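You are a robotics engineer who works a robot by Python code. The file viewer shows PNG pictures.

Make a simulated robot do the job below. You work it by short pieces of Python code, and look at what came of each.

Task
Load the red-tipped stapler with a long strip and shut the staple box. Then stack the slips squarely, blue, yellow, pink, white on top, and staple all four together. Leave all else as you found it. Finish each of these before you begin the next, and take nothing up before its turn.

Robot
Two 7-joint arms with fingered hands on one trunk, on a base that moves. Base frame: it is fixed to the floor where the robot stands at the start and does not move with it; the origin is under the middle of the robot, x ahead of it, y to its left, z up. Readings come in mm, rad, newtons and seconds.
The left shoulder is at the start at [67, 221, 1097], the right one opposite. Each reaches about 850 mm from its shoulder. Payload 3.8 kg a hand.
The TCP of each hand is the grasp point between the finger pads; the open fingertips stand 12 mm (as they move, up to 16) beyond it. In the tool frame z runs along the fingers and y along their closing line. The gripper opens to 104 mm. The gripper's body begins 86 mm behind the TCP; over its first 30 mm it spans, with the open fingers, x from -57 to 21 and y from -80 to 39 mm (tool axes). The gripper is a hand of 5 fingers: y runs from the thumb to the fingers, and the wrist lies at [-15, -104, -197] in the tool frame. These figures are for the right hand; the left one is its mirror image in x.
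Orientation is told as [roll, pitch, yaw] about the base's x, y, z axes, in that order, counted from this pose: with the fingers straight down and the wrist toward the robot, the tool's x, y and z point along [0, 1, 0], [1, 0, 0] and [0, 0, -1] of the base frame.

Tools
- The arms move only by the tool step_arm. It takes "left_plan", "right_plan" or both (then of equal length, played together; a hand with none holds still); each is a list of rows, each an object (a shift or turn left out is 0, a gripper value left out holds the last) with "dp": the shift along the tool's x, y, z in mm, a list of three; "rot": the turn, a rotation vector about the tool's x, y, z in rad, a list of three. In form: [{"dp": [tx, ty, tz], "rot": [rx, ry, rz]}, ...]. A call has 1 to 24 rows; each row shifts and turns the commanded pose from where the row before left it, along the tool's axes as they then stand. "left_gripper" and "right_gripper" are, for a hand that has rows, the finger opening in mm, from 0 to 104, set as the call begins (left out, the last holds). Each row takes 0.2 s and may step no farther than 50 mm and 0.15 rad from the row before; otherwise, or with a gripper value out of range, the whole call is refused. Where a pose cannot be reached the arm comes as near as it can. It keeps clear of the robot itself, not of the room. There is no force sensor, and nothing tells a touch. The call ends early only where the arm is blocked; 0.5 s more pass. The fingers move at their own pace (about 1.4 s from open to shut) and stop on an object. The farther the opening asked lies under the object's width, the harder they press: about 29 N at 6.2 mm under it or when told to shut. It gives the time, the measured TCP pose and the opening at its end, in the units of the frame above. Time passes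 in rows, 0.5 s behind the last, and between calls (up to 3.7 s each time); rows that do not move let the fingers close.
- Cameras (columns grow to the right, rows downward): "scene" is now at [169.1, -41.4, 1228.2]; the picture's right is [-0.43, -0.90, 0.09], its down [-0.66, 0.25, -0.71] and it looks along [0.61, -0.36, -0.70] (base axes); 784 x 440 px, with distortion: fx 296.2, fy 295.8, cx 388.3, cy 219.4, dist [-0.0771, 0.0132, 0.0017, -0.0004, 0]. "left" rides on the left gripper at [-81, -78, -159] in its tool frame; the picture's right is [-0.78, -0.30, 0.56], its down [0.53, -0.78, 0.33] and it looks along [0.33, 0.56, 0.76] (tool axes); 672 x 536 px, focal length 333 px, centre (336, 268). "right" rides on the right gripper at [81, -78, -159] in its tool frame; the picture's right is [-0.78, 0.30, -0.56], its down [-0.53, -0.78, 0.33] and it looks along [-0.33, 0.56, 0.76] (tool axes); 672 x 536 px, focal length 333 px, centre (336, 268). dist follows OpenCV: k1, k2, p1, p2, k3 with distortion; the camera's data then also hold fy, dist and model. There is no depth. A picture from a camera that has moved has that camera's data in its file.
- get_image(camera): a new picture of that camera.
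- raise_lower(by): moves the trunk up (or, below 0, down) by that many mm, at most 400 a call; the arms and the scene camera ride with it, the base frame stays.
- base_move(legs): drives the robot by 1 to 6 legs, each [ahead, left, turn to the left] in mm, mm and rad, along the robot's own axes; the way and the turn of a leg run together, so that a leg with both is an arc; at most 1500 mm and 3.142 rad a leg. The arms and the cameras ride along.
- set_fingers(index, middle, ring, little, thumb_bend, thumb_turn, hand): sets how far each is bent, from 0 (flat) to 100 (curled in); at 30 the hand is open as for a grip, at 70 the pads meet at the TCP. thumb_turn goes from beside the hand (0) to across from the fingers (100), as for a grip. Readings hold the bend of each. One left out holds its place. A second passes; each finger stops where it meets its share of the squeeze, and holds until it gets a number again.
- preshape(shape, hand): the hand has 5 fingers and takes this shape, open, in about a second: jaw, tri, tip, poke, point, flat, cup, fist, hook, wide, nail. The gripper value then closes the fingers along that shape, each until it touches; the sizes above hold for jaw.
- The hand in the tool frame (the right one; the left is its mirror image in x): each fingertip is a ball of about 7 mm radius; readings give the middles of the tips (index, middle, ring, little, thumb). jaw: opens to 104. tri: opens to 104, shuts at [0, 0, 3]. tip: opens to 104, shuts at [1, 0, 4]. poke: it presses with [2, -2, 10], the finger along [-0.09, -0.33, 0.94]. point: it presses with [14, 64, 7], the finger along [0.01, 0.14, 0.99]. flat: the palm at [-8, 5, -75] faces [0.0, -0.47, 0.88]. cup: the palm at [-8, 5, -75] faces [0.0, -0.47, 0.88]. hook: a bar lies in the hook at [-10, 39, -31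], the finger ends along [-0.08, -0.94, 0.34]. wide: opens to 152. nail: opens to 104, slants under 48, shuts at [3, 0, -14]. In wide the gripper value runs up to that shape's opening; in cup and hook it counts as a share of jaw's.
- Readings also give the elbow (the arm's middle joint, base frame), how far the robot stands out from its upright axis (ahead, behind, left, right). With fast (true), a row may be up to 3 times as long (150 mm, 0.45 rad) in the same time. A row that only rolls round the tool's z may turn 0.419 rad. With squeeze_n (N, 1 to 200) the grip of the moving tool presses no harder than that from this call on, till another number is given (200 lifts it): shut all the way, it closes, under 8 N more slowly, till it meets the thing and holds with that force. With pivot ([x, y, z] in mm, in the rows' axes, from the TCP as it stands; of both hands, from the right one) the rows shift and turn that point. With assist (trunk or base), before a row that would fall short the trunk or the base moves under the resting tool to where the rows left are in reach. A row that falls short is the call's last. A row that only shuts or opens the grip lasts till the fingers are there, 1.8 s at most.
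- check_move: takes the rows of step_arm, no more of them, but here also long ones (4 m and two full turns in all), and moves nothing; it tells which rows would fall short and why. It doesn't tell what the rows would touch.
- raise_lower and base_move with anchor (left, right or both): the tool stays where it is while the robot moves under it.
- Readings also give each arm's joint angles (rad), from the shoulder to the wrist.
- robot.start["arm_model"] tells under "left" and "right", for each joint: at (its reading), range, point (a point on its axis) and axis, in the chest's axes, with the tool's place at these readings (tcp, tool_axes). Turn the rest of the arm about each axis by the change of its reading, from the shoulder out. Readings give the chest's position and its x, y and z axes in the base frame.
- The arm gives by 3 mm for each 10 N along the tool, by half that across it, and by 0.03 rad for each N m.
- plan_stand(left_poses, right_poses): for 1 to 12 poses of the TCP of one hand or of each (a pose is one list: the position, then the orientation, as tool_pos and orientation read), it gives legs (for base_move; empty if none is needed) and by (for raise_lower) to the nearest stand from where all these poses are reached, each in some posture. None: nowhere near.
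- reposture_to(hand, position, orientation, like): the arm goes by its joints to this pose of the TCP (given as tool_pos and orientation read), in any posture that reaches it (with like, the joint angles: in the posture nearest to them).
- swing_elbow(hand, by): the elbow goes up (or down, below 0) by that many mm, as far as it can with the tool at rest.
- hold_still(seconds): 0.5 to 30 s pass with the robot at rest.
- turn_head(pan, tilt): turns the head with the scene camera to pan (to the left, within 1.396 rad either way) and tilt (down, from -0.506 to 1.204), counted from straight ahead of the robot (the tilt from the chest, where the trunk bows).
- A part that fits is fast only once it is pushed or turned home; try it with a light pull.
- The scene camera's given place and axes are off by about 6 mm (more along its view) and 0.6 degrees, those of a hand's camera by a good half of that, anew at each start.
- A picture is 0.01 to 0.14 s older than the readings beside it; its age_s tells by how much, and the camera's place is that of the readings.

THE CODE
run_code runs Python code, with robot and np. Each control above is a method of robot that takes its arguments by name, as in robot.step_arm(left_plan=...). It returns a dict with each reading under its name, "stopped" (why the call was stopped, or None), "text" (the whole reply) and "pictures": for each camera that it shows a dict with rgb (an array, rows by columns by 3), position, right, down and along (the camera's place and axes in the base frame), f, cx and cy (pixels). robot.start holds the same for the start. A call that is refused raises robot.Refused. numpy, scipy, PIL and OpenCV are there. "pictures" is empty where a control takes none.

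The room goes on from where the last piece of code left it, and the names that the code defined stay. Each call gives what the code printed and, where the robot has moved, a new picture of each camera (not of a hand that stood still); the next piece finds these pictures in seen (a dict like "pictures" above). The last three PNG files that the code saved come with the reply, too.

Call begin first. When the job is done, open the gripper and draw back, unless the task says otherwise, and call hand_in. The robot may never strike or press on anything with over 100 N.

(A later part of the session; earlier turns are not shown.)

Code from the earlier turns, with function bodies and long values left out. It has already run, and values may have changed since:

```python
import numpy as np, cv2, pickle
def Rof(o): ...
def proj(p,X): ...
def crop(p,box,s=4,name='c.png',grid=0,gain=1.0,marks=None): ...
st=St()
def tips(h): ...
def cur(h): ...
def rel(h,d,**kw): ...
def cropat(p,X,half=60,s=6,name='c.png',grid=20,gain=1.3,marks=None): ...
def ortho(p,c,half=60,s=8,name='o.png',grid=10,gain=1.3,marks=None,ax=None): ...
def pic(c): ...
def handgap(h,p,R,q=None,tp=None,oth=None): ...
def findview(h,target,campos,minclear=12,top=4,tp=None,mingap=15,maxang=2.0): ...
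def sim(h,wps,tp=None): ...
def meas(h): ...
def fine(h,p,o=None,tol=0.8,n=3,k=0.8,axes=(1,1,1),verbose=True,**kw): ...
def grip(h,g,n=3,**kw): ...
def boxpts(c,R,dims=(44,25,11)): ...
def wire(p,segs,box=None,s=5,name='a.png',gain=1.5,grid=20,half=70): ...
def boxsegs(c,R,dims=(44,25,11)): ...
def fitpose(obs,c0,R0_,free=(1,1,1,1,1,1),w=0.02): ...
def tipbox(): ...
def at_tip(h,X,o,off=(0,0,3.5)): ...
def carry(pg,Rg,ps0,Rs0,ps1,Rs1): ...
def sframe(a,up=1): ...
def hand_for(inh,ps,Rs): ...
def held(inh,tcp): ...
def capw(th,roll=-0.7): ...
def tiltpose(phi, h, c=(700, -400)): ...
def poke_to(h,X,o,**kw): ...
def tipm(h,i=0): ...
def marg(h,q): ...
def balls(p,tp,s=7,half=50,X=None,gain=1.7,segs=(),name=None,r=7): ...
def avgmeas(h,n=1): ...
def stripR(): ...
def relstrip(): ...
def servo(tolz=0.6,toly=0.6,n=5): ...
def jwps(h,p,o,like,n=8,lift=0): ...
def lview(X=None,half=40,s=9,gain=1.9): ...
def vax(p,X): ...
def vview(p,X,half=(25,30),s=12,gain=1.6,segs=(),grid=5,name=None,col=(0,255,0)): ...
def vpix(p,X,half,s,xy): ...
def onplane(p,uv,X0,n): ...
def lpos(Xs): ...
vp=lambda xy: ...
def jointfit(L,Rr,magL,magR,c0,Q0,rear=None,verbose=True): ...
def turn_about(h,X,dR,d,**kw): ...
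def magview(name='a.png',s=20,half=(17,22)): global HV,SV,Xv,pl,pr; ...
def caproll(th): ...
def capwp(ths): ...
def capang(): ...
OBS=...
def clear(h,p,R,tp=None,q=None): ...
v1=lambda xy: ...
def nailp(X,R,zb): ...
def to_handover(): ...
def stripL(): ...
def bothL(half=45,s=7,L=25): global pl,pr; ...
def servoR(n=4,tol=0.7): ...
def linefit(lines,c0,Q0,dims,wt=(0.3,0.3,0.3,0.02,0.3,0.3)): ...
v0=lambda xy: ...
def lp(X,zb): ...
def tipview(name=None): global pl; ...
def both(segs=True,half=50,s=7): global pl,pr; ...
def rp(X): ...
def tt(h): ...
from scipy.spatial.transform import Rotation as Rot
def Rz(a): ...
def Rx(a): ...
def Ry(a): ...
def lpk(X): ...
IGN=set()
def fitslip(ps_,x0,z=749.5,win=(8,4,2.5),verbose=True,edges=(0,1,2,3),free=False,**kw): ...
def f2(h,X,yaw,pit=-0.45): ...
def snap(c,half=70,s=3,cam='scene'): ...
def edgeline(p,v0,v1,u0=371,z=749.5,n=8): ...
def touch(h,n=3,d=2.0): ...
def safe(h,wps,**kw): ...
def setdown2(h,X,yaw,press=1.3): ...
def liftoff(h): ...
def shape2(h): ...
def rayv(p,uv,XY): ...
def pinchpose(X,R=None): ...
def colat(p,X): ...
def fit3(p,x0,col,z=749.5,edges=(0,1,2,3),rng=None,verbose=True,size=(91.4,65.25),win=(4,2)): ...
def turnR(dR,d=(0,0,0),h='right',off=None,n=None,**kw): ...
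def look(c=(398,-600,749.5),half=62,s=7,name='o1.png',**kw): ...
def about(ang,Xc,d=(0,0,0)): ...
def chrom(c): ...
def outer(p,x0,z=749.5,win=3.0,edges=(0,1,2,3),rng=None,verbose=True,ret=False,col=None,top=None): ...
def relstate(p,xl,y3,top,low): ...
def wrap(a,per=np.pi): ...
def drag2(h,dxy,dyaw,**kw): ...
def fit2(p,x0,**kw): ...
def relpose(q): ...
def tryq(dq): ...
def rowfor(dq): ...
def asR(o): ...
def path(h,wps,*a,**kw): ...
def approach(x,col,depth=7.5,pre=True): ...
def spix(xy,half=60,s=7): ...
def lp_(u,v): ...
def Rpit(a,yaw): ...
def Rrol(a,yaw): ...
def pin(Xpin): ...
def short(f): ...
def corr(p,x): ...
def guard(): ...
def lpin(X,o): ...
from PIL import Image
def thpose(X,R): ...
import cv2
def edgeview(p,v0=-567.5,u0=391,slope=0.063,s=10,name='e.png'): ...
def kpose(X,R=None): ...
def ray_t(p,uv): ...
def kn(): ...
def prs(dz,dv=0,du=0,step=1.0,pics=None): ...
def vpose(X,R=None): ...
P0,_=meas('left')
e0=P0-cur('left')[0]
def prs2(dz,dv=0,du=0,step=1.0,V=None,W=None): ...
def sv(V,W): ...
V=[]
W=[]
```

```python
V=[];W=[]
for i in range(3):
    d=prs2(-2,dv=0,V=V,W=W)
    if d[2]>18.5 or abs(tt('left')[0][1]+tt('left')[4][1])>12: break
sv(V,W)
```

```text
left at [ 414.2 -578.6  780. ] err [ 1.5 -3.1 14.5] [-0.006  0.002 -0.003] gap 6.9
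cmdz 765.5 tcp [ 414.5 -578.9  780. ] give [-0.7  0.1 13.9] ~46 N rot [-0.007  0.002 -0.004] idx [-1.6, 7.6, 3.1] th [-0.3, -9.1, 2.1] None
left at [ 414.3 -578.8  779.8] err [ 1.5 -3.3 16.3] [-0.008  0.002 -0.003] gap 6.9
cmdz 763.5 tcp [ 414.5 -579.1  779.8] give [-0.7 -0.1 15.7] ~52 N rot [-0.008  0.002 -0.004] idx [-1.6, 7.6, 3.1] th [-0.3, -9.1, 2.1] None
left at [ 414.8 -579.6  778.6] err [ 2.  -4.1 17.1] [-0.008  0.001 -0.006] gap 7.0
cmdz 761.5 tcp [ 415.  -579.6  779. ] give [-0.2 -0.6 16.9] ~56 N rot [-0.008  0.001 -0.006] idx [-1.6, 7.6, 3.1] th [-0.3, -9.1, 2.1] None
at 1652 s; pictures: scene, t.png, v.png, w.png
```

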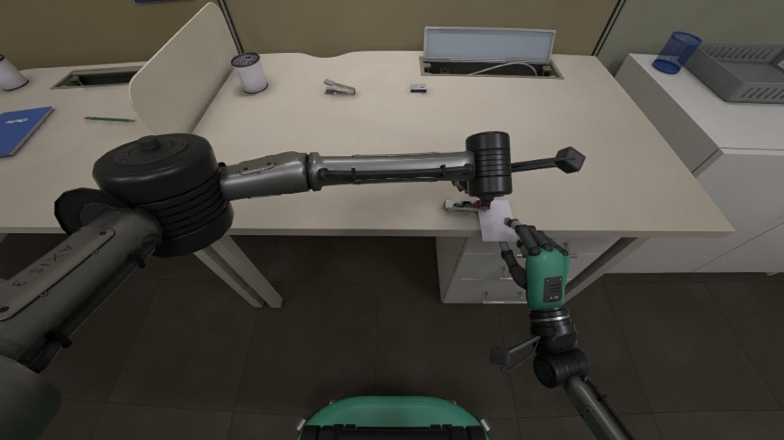

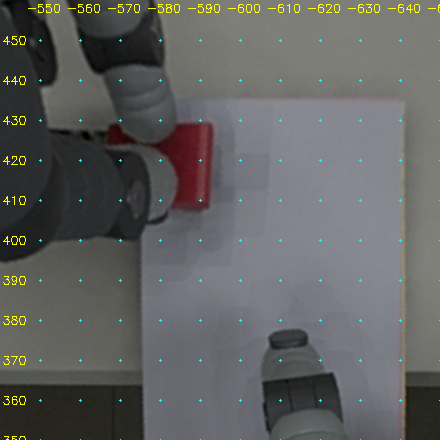

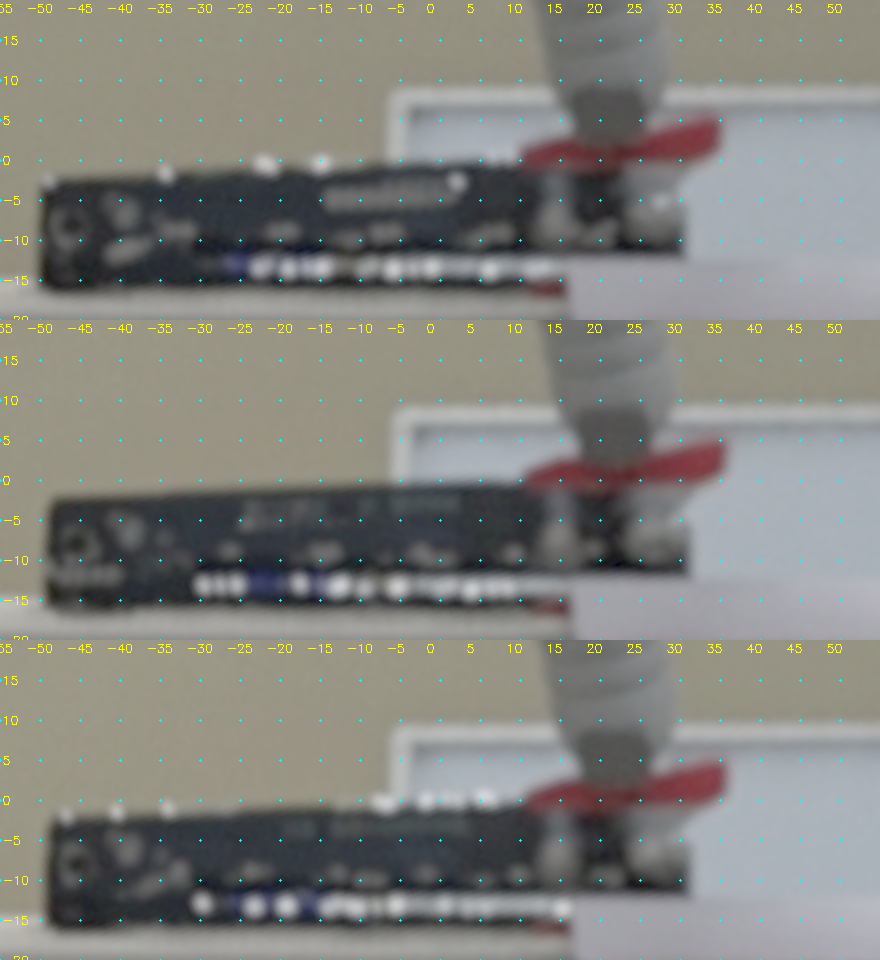

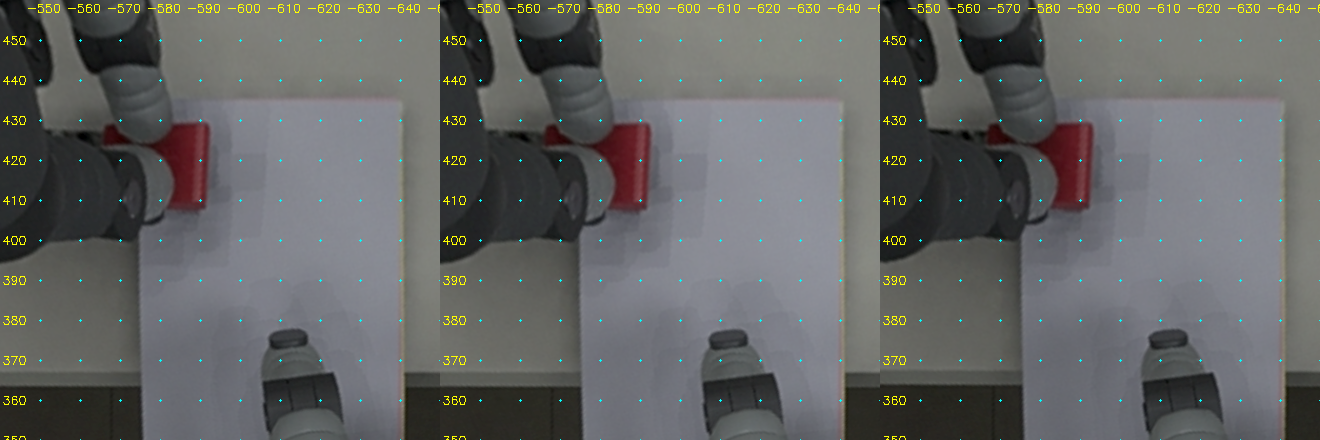

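```python
V=[];W=[]
for i in range(3):
    d=prs2(-2,dv=0.1,V=V,W=W)
    if d[2]>20.5 or abs(tt('left')[0][1]+tt('left')[4][1])>12: break
sv(V,W)
```

```text
left at [ 414.9 -579.6  778.3] err [ 2.1 -4.2 18.8] [-0.011  0.    -0.006] gap 7.1
cmdz 759.5 tcp [ 415.2 -579.9  778.1] give [ 0. -1. 18.] ~60 N rot [-0.011  0.001 -0.006] idx [-1.6, 7.6, 3.1] th [-0.3, -9.1, 2.1] None
left at [ 416.2 -579.9  779.3] err [ 3.5 -4.6 21.8] [-0.012 -0.002 -0.006] gap 7.3
cmdz 757.5 tcp [ 416.1 -579.4  779.1] give [ 0.9 -0.6 21. ] ~70 N rot [-0.011 -0.001 -0.006] idx [-1.6, 7.6, 3.1] th [-0.3, -9.1, 2.1] None
at 1654 s; pictures: scene, t.png, v.png, w.png
```

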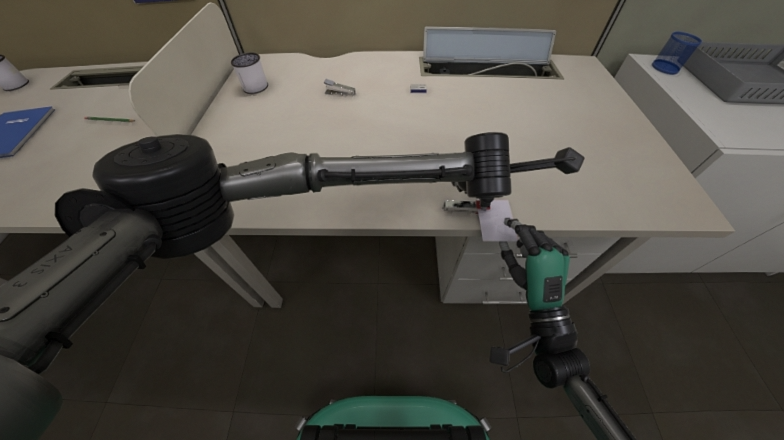

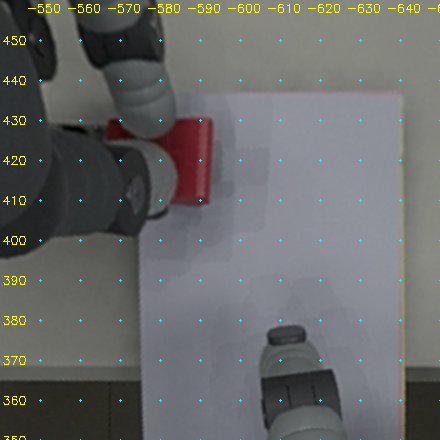

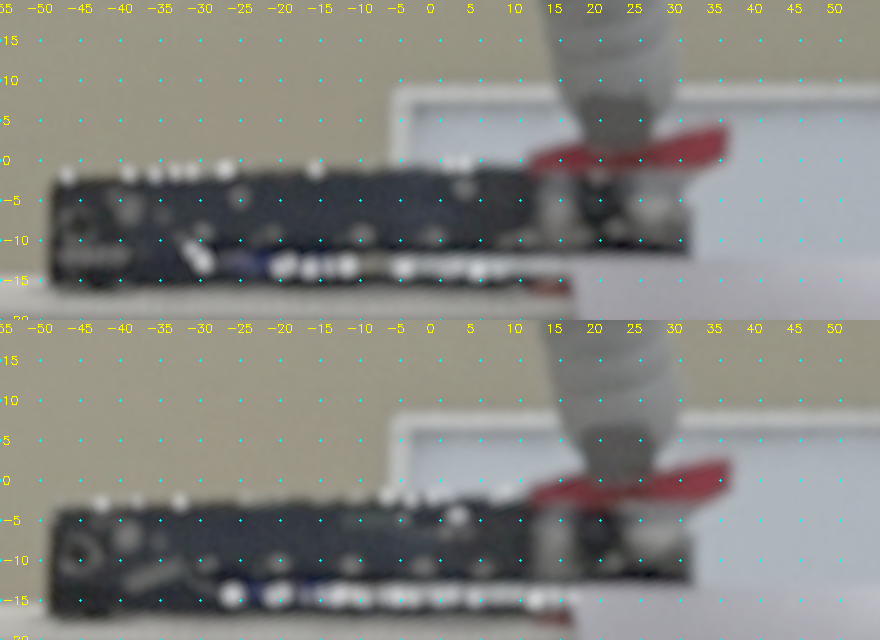

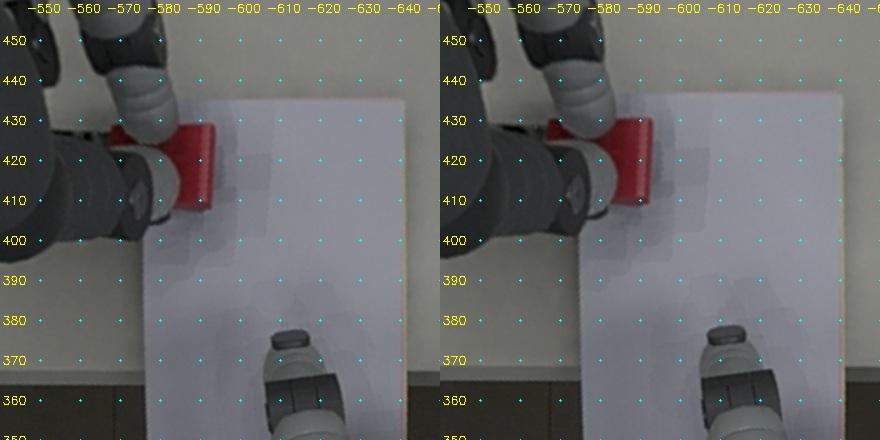

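```python
V=[];W=[]
prs2(10,dv=0.3,step=1.5)
prs2(10.5,dv=0.5,step=1.5,V=V,W=W)
prs2(0,du=8,step=1.0,V=V,W=W)
sv(V,W)
```

```text
left at [ 415.1 -578.7  781.1] err [ 2.3 -3.6 13.6] [-0.012  0.004 -0.004] gap 6.8
cmdz 767.5 tcp [ 415.1 -579.6  780.4] give [-0.1 -1.1 12.3] ~41 N rot [-0.011  0.004 -0.005] idx [-1.6, 7.6, 3.1] th [-2.4, -9.1, 1.5] None
left at [ 415.2 -577.8  782. ] err [ 2.5 -3.2  4. ] [-0.003  0.007 -0.005] gap 6.4
cmdz 778.0 tcp [ 415.7 -577.8  783.2] give [0.6 0.2 4.6] ~15 N rot [-0.002  0.008 -0.005] idx [-1.9, 7.8, 3.6] th [-1.7, -9.7, 2.6] None
left at [ 421.5 -578.7  782.7] err [ 0.8 -4.2  4.7] [-0.004  0.013 -0.008] gap 10.8
cmdz 778.0 tcp [ 421.1 -578.6  782.3] give [-2.  -0.6  3.7] ~12 N rot [-0.003  0.014 -0.008] idx [-0.5, 12.4, 4.3] th [-2.1, -13.8, 3.2] None
at 1659 s; pictures: scene, left, t.png, v.png, w.png
```

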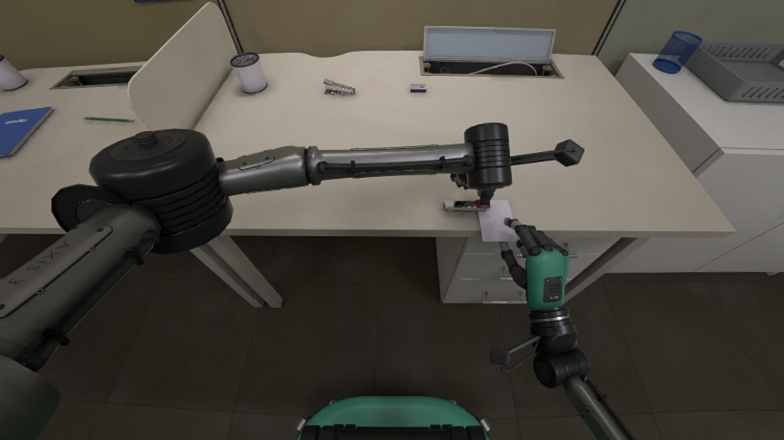

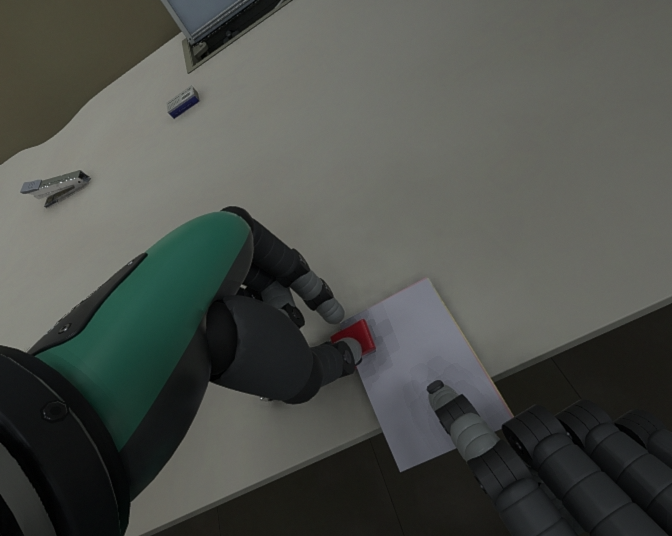

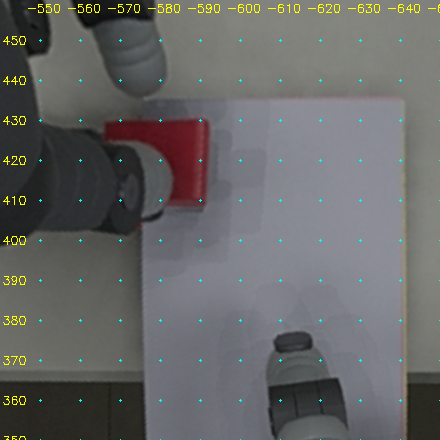

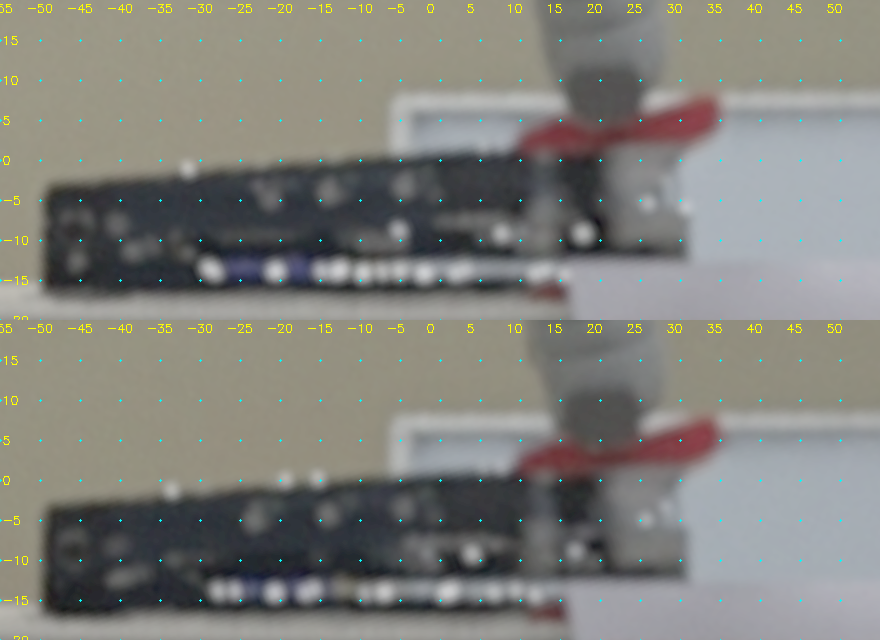

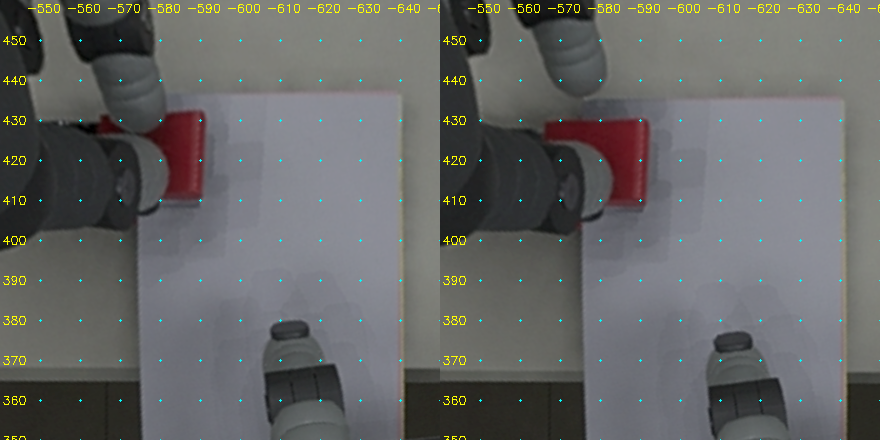

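```python
V=[];W=[]
prs2(2,du=-5,step=1.0,V=V,W=W)
prs2(8,du=-1,dv=1.0,step=1.0,V=V,W=W)
prs2(12,dv=1.0,step=1.0,V=V,W=W)
sv(V,W)
rel('left',(0,0,15),step=5)
pl=pic('left')
ortho(pl,(414,-585,755.0),half=22,s=22,name='o1.png',grid=5,gain=1.8)
```

```text
left at [ 419.7 -579.6  782.9] err [ 3.9 -5.1  2.9] [ 0.001  0.01  -0.004] gap 10.5
cmdz 780.0 tcp [ 420.  -578.9  782.5] give [ 1.8 -0.9  1.9] ~6 N rot [ 0.001  0.011 -0.004] idx [-0.5, 12.4, 4.3] th [1.2, -10.3, 2.3] None
left at [ 418.4 -575.5  789.2] err [ 3.7 -2.   1.2] [ 0.002  0.012 -0.006] gap 10.4
cmdz 788.0 tcp [ 418.3 -576.2  789. ] give [1.2 0.8 0.4] ~1 N rot [ 0.003  0.012 -0.005] idx [-0.5, 12.4, 4.3] th [-0.2, -11.9, 2.8] None
left at [ 417.7 -575.7  801.5] err [ 3.  -3.2  1.5] [ 0.002  0.01  -0.006] gap 10.0
cmdz 800.0 tcp [ 418.1 -575.5  800.5] give [ 0.9  0.5 -0.1] ~-0 N rot [ 0.003  0.011 -0.005] idx [-0.5, 12.4, 4.3] th [0.2, -13.8, 2.5] None
left at [ 417.4 -576.4  815.5] err [ 2.7 -3.9  0.5] [ 0.003  0.009 -0.002] gap 10.0
at 1667 s; pictures: scene, left, v.png, w.png, o1.png
```

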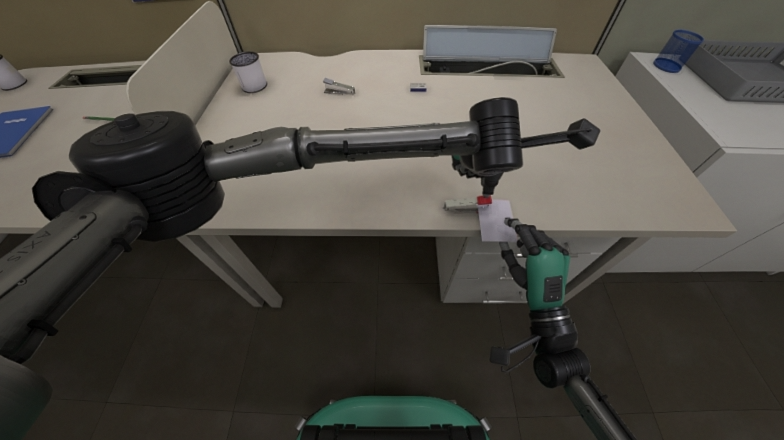

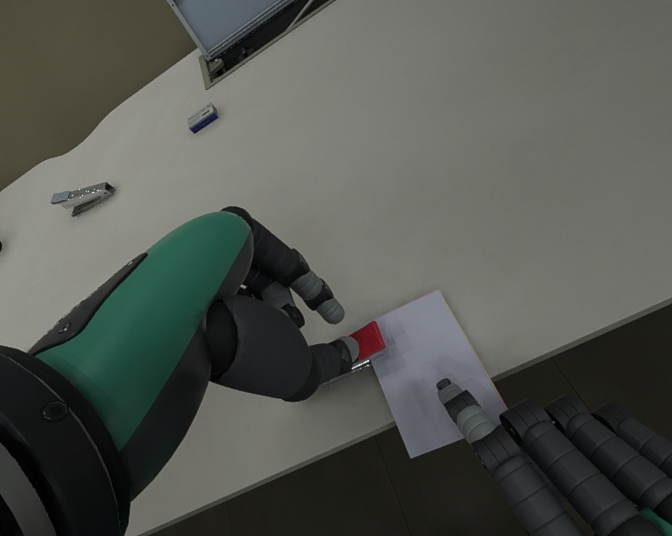

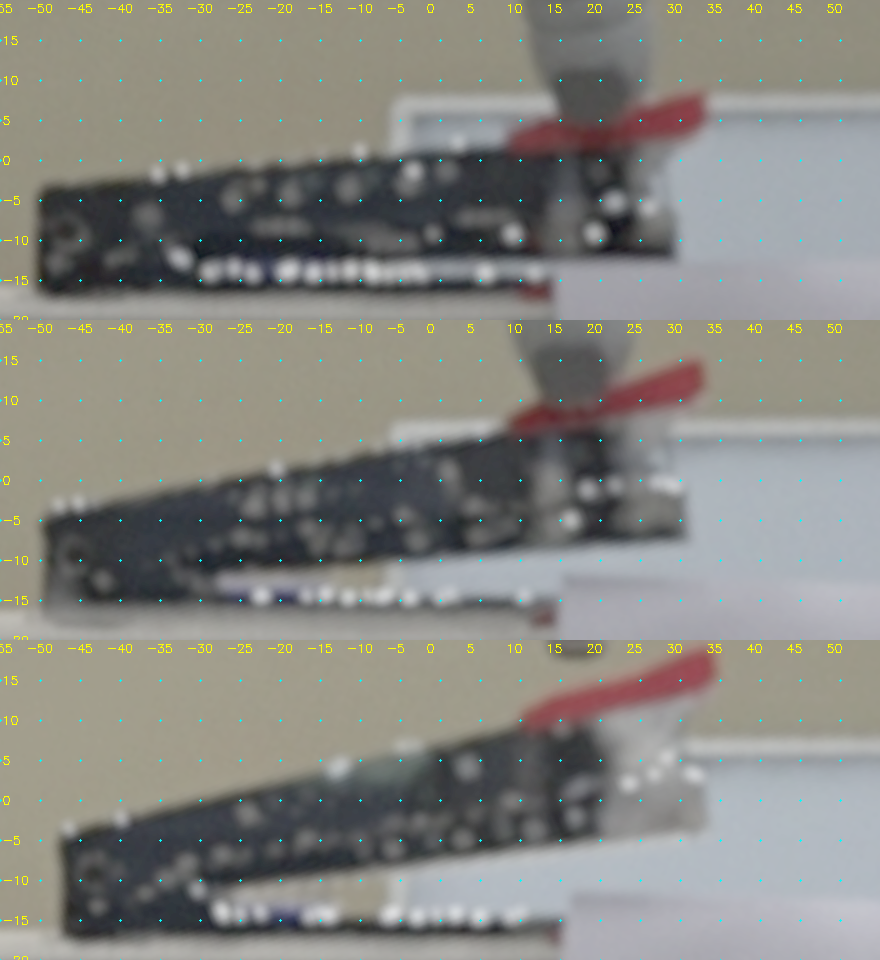

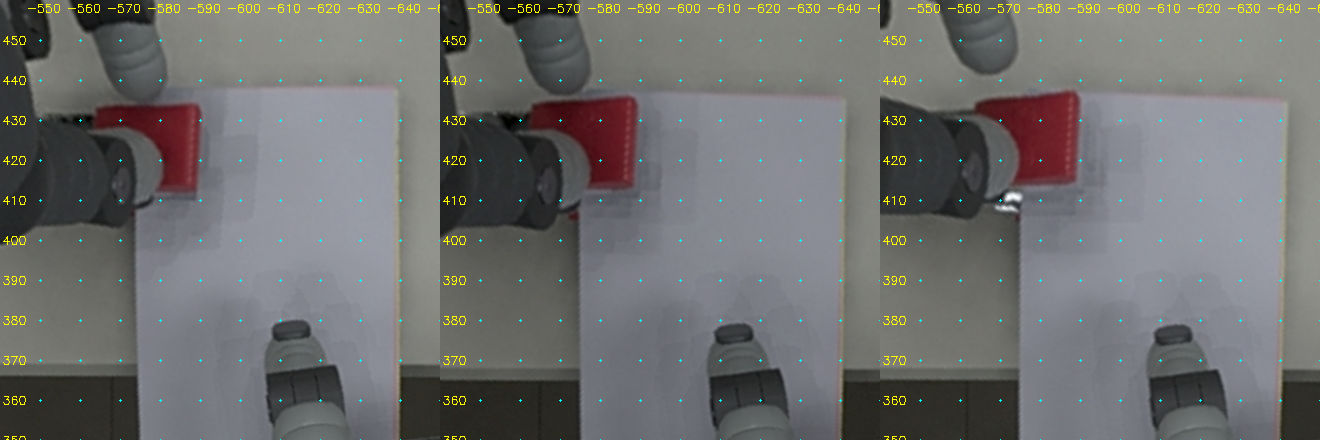

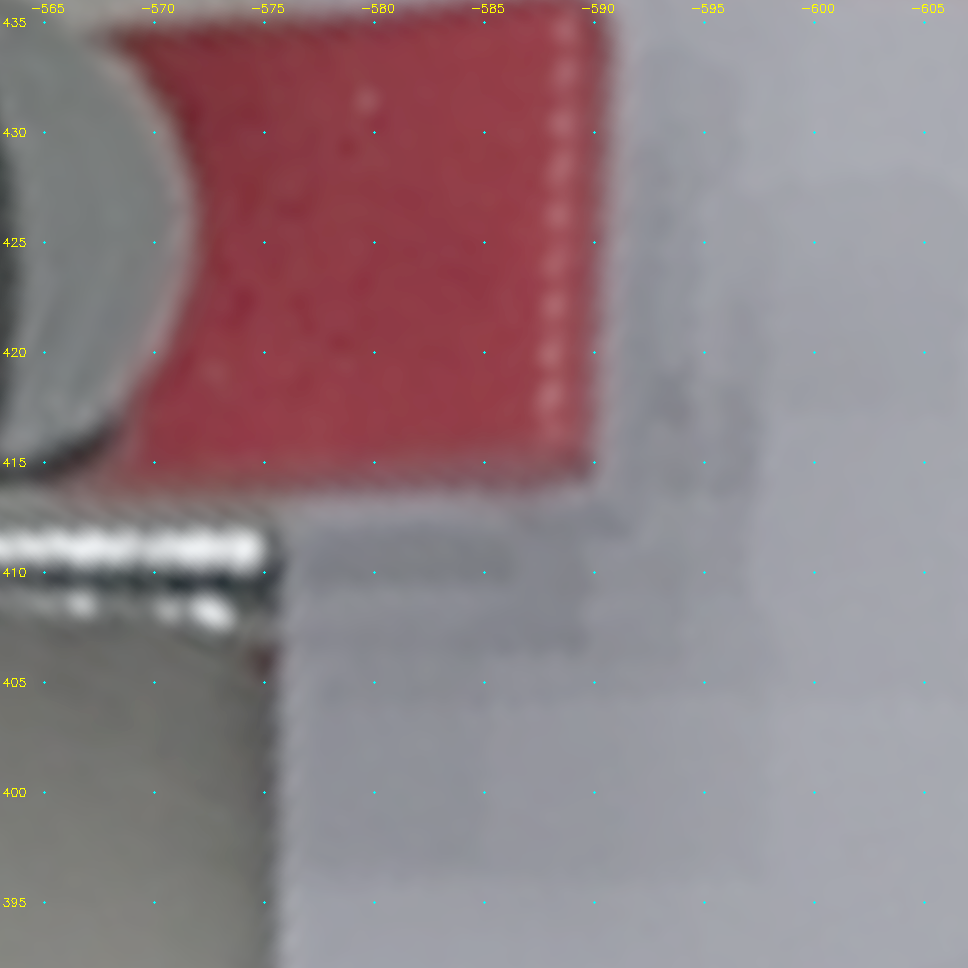

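```python
OBS['red']=((402,-598,750),(428,-508,789)); OBS['blue']=((344,-645,745),(442,-572,757)); IGN.discard('red')
print(findview.__doc__)
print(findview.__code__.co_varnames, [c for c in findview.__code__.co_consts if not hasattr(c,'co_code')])
for cp in ([430,-690,850],[460,-680,850],[490,-640,840],[420,-700,870]):
    r_=findview('left',np.array([414,-587,756.]),np.array(cp,float))
    print(cp,r_)
```

```text
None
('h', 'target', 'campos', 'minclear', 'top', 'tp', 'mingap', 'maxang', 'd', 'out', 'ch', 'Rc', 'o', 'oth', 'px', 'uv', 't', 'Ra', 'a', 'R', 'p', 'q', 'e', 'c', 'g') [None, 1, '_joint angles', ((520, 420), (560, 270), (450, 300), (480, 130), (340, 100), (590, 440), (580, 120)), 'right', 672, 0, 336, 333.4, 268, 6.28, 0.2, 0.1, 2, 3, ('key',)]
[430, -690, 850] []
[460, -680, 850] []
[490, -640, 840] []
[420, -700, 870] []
at 1667 s; pictures: none, as the robot has not moved
```

```python
T=np.array([414,-587,755.])
camp=np.array([-81,-78,-159.]); Rc_=np.array([[-0.78,-0.30,0.56],[0.53,-0.78,0.33],[0.33,0.56,0.76]])
rng=np.random.default_rng(0); C=[]
for i in range(60000):
    o_=[rng.uniform(-0.5,0.7),rng.uniform(-0.9,0.7),rng.uniform(-1.2,0.9)]
    p_=np.array([rng.uniform(380,600),rng.uniform(-720,-450),rng.uniform(785,860)])
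    R_=Rof(o_); c_=p_+R_@camp; d_=T-c_
    x=Rc_@(R_.T@d_)
    if x[2]<50: continue
    uv=(336+333*x[0]/x[2],268+333*x[1]/x[2])
    if not(390<uv[0]<650 and 20<uv[1]<515): continue
    el=np.arctan2(-d_[2],np.hypot(d_[0],d_[1]))
    if el>0.8 or d_[1]<0.3*abs(d_[0]): continue
    C.append((np.linalg.norm(d_)+150*el,p_,o_,el,uv,c_))
C.sort(key=lambda c:c[0]); print(len(C))
n=0
for c in C[:150]:
    s_=sim('left',[(cur('left')[0]+[0,0,30],None),(c[1]+[0,0,30],c[2]),(c[1],c[2])])
    if s_[0]<1 and s_[1]>15 and s_[2]>20:
        print(round(c[0]),c[1].round(0),np.round(c[2],2),round(c[3],2),np.round(c[4]),c[5].round(0),s_); n+=1
        if n>=5: break
```

```text
3806
at 1667 s; pictures: none, as the robot has not moved
```

```python
for c in C[:150:15]+C[200:2000:200]:
    s_=sim('left',[(cur('left')[0]+[0,0,30],None),(c[1]+[0,0,30],c[2]),(c[1],c[2])])
    print(round(c[0]),c[1].round(0),np.round(c[2],2),round(c[3],2),np.round(c[4]),c[5].round(0),s_[:3])
```

```text
139 [ 397. -456.  785.] [ 0.62 -0.8   0.65] 0.45 [524. 359.] [ 402. -650.  786.] (75.4, -2.3, -47.4)
179 [ 481. -477.  801.] [ 0.64 -0.76  0.07] 0.64 [569. 477.] [ 382. -645.  804.] (0.0, -9.8, -5.2)
190 [ 419. -461.  789.] [ 0.65 -0.57  0.2 ] 0.58 [579. 236.] [ 346. -640.  812.] (4.2, 16.4, -12.6)
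202 [ 426. -521.  807.] [ 0.53 -0.86  0.33] 0.41 [476. 393.] [ 358. -704.  811.] (39.3, -2.5, -19.4)
209 [ 417. -545.  790.] [ 0.38 -0.87  0.71] 0.32 [406. 385.] [ 398. -738.  806.] (80.6, -9.0, -18.7)
214 [ 462. -521.  821.] [ 0.64 -0.79 -0.41] 0.5 [553. 353.] [ 297. -624.  822.] (0.0, 9.7, -24.6)
219 [ 441. -537.  799.] [ 0.58 -0.67  0.48] 0.42 [426. 427.] [ 410. -728.  819.] (61.0, -5.7, 12.4)
222 [ 452. -567.  795.] [ 0.29 -0.87 -0.34] 0.39 [420. 390.] [ 270. -635.  817.] (0.0, -2.8, -24.6)
226 [ 450. -551.  807.] [ 0.6  -0.68 -0.02] 0.45 [451. 407.] [ 333. -706.  824.] (4.9, 5.1, 4.3)
229 [ 485. -524.  815.] [ 0.56 -0.7  -0.06] 0.67 [531. 485.] [ 357. -669.  835.] (0.0, 9.1, 8.5)
239 [ 454. -505.  821.] [ 0.54 -0.72 -0.02] 0.68 [576. 390.] [ 329. -653.  841.] (0.0, 16.2, -7.3)
264 [ 391. -623.  796.] [ 0.66 -0.8   0.14] 0.16 [397. 355.] [ 306. -798.  793.] (133.8, 16.1, -41.0)
281 [ 396. -637.  796.] [ 0.69 -0.68  0.29] 0.19 [391. 347.] [ 341. -824.  803.] (154.8, 19.5, -9.5)
293 [ 439. -592.  838.] [ 0.58 -0.74  0.86] 0.44 [442. 436.] [ 478. -782.  852.] (166.2, 27.9, 55.0)
305 [ 424. -556.  833.] [ 0.04 -0.82  0.58] 0.69 [457. 452.] [ 333. -721.  883.] (34.7, 23.7, 25.5)
316 [ 410. -581.  814.] [ 0.25 -0.56  0.49] 0.64 [422. 373.] [ 345. -750.  886.] (40.6, 6.5, 22.6)
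325 [ 399. -579.  851.] [ 0.39 -0.7   0.54] 0.62 [490. 397.] [ 354. -765.  890.] (79.0, 27.9, 35.7)
334 [ 412. -558.  830.] [ 0.21 -0.57 -0.02] 0.74 [468. 370.] [ 270. -668.  905.] (0.0, 23.1, 52.0)
343 [ 495. -544.  800.] [ 0.32 -0.13  0.81] 0.8 [410. 512.] [ 522. -699.  915.] (72.4, 27.9, 55.0)
at 1667 s; pictures: none, as the robot has not moved
```

```python
G=[]
for c in [c for c in C if c[5][2]>850 and c[2][2]<0.35 and c[1][2]>805][:120]:
    s_=sim('left',[(cur('left')[0]+[0,0,25],None),(c[1]+[0,0,20],c[2]),(c[1],c[2])])
    if s_[0]<1 and s_[1]>15 and s_[2]>20:
        G.append(c); print(round(c[0]),c[1].round(0),np.round(c[2],2),round(c[3],2),np.round(c[4]),c[5].round(0),s_[:3])
        if len(G)>=4: break
c=G[0]
safe('left',[(cur('left')[0]+[0,0,25],None),(c[1]+[0,0,20],c[2]),(c[1],c[2])])
pl=pic('left')
ortho(pl,(412,-590,755.0),half=25,s=20,name='o1.png',grid=5,gain=1.8)
cropat(pl,[414,-587,755],half=40,s=12,name='c.png',grid=0,gain=1.8)
```

```text
282 [ 462. -567.  812.] [ 0.32 -0.63  0.12] 0.67 [435. 458.] [ 341. -709.  868.] (0.1, 15.1, 31.9)
285 [ 449. -594.  848.] [ 0.42 -0.87 -0.12] 0.55 [456. 504.] [ 297. -715.  861.] (0.0, 25.4, 26.8)
290 [ 452. -549.  848.] [ 0.47 -0.72  0.01] 0.71 [534. 468.] [ 325. -695.  875.] (0.0, 25.4, 30.9)
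293 [ 420. -556.  852.] [ 0.7  -0.57 -0.26] 0.59 [536. 359.] [ 277. -688.  869.] (0.0, 25.4, 21.2)
left at [ 466.7 -570.7  811.1] err [ 4.4 -3.3 -1.2] [ 0.003  0.008 -0.003] gap 10.0
at 1669 s; pictures: scene, left, o1.png, c.png
```

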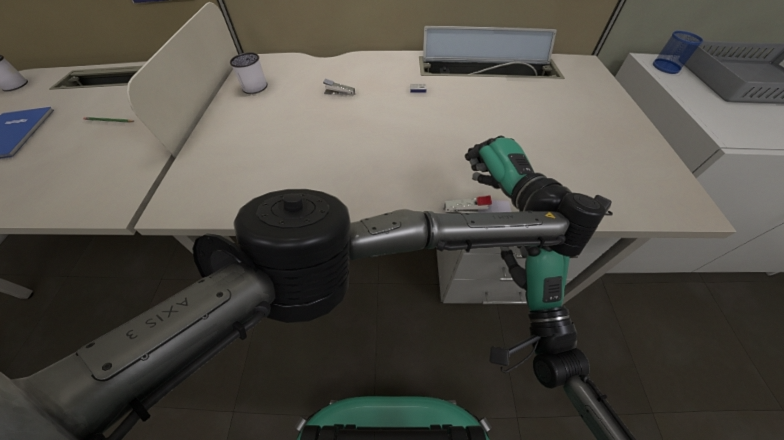

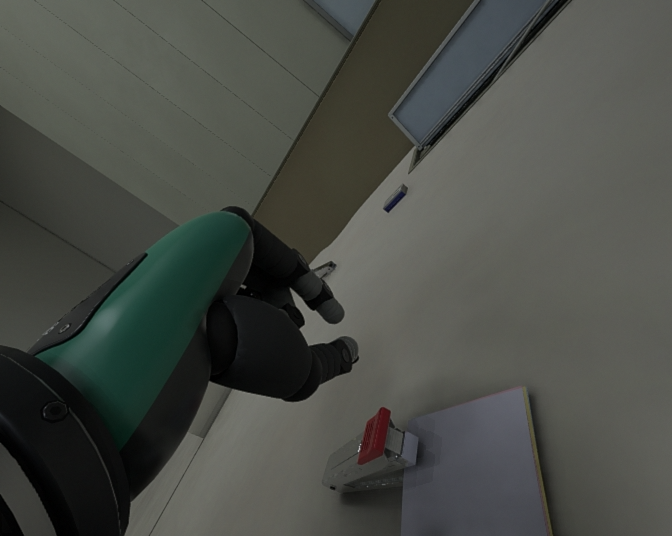

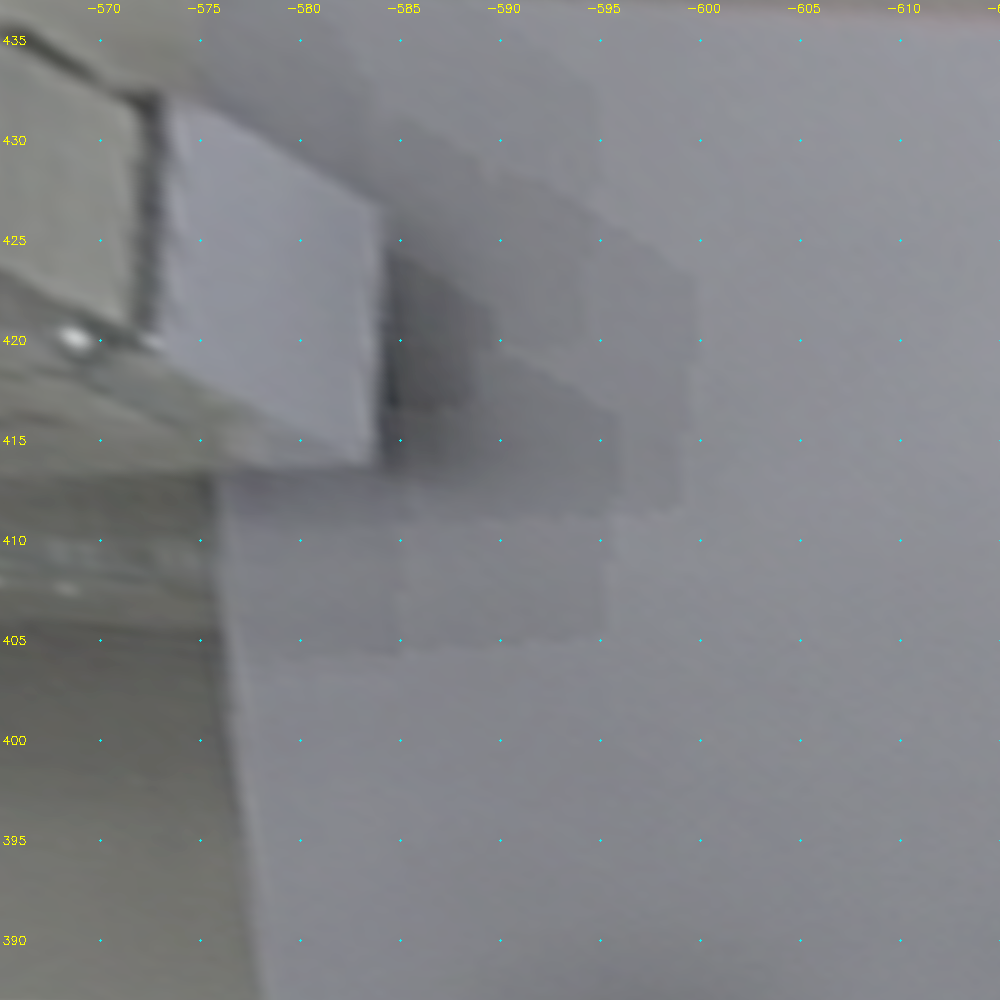

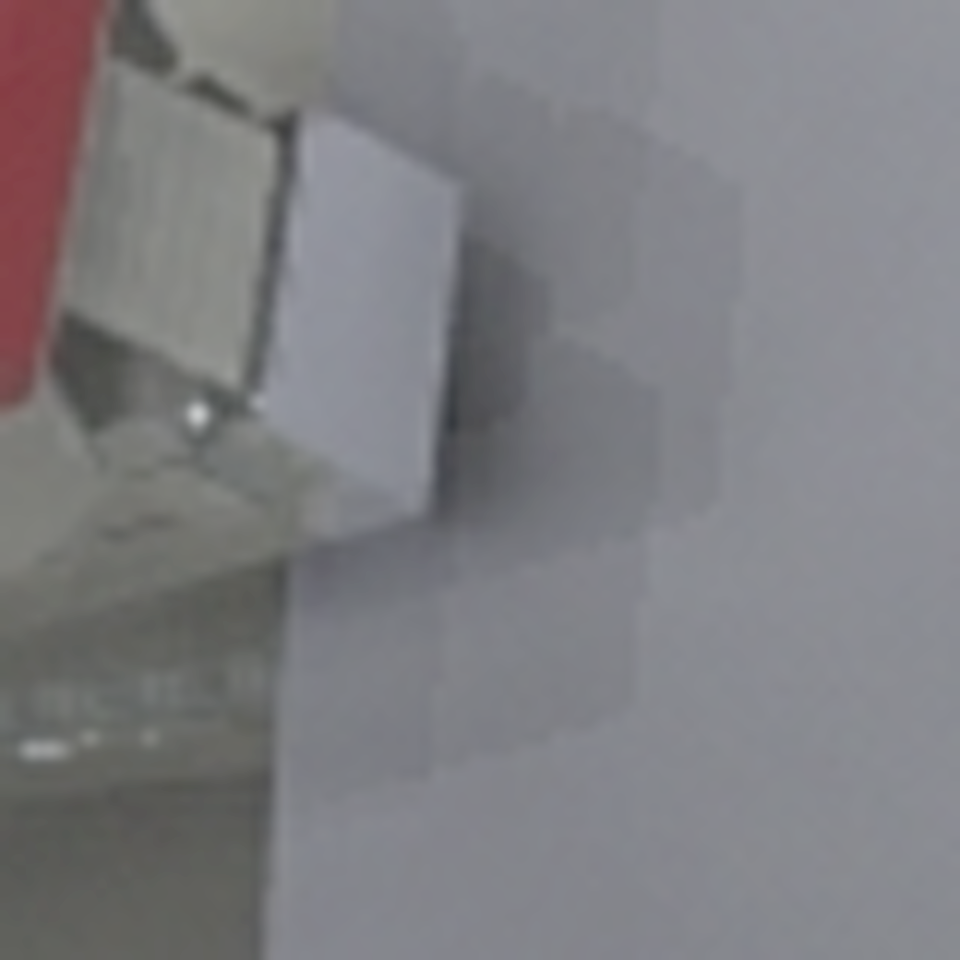

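```python
ims=[pic('left')['rgb'].astype(float) for i in range(6)]
print([float(np.abs(ims[0]-m).mean()) for m in ims[1:]])
av=np.mean(ims,0); pa=dict(pl); pa['rgb']=av.astype(np.uint8)
uv=proj(pl,[414,-587,755]).ravel(); x0,y0=int(uv[0])-45,int(uv[1])-45
cr=av[y0:y0+80,x0:x0+90].mean(2)
cr=np.clip((cr-40)/(95-40),0,1)*255
Image.fromarray(cv2.resize(cr.astype(np.uint8),None,fx=12,fy=12,interpolation=cv2.INTER_CUBIC)).save('c.png')
crop(pa,(310,395,450,505),s=9,name='d.png',gain=2.2)
```

```text
[5.496351945628998, 3.945087619936034, 1.0717820865908552, 5.595342669095001, 4.067869358564321]
at 1669 s; pictures: c.png, d.png
```

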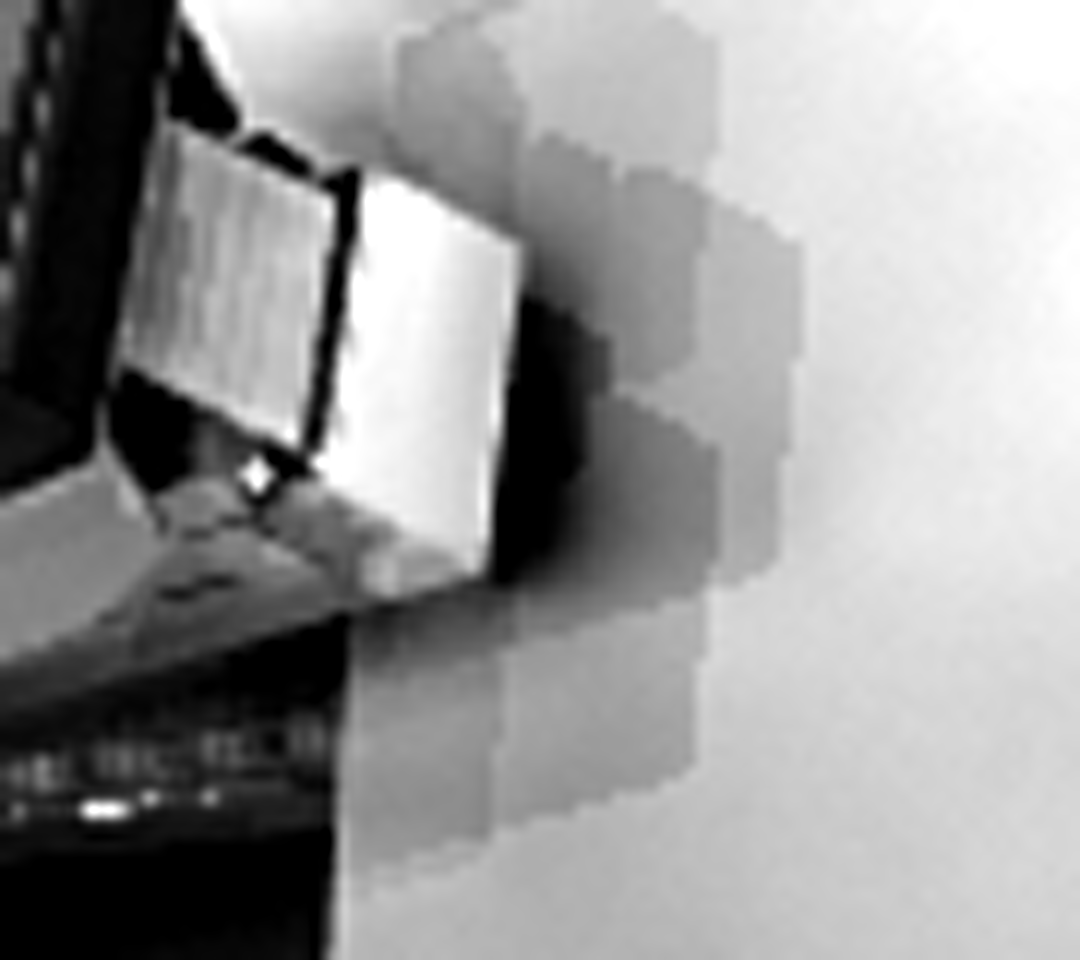

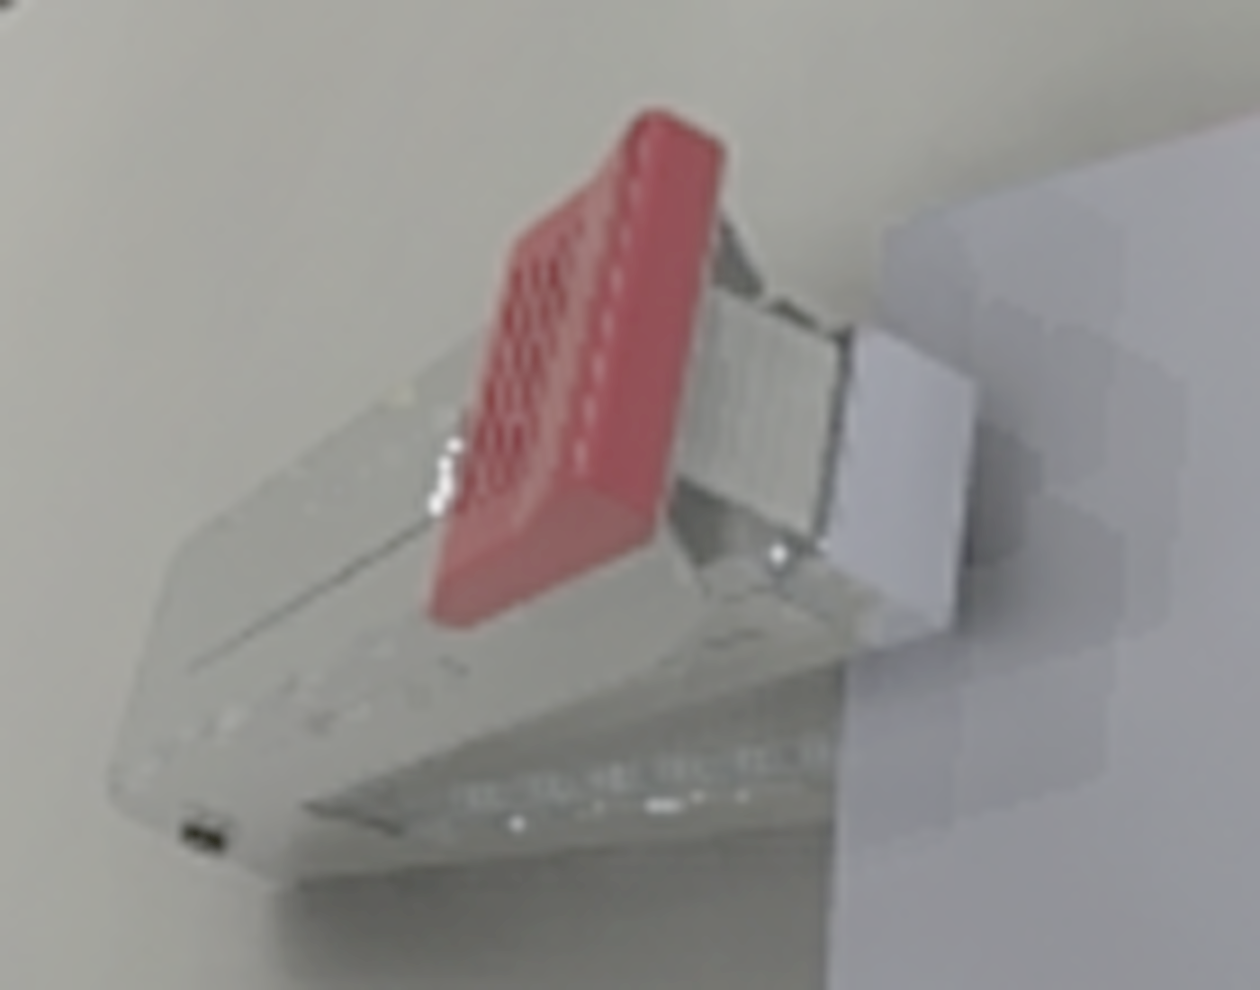

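```python
IGN.add('red')
safe('left',[(cur('left')[0]+[0,0,20],None),vpose([416,-583,835])])
path('left',[vpose([414.5,-583,806])],step=8)
pl=pic('left'); pr=pic('right')
ortho(pl,(415,-580,783.5),half=30,s=14,name='a.png',grid=5)
ortho(pl,(395,-600,752),half=60,s=8,name='o1.png',grid=10)
vview(pr,[414,-560,775],half=(60,32),s=10,gain=2.0,grid=5,name='v.png')
print(tips('left')[[0,4]].round(1))
```

```text
left at [ 420.3 -585.5  837.3] err [ 3.7 -3.5 -1.3] [ 0.003  0.01  -0.007] gap 10.0
left at [ 417.3 -584.9  809.1] err [ 2.1 -2.9 -0.5] [ 0.003  0.009 -0.007] gap 10.0
[[ 429.6 -586.6  804.9]
 [ 403.4 -584.9  806.7]]
at 1672 s; pictures: scene, left, a.png, o1.png, v.png
```

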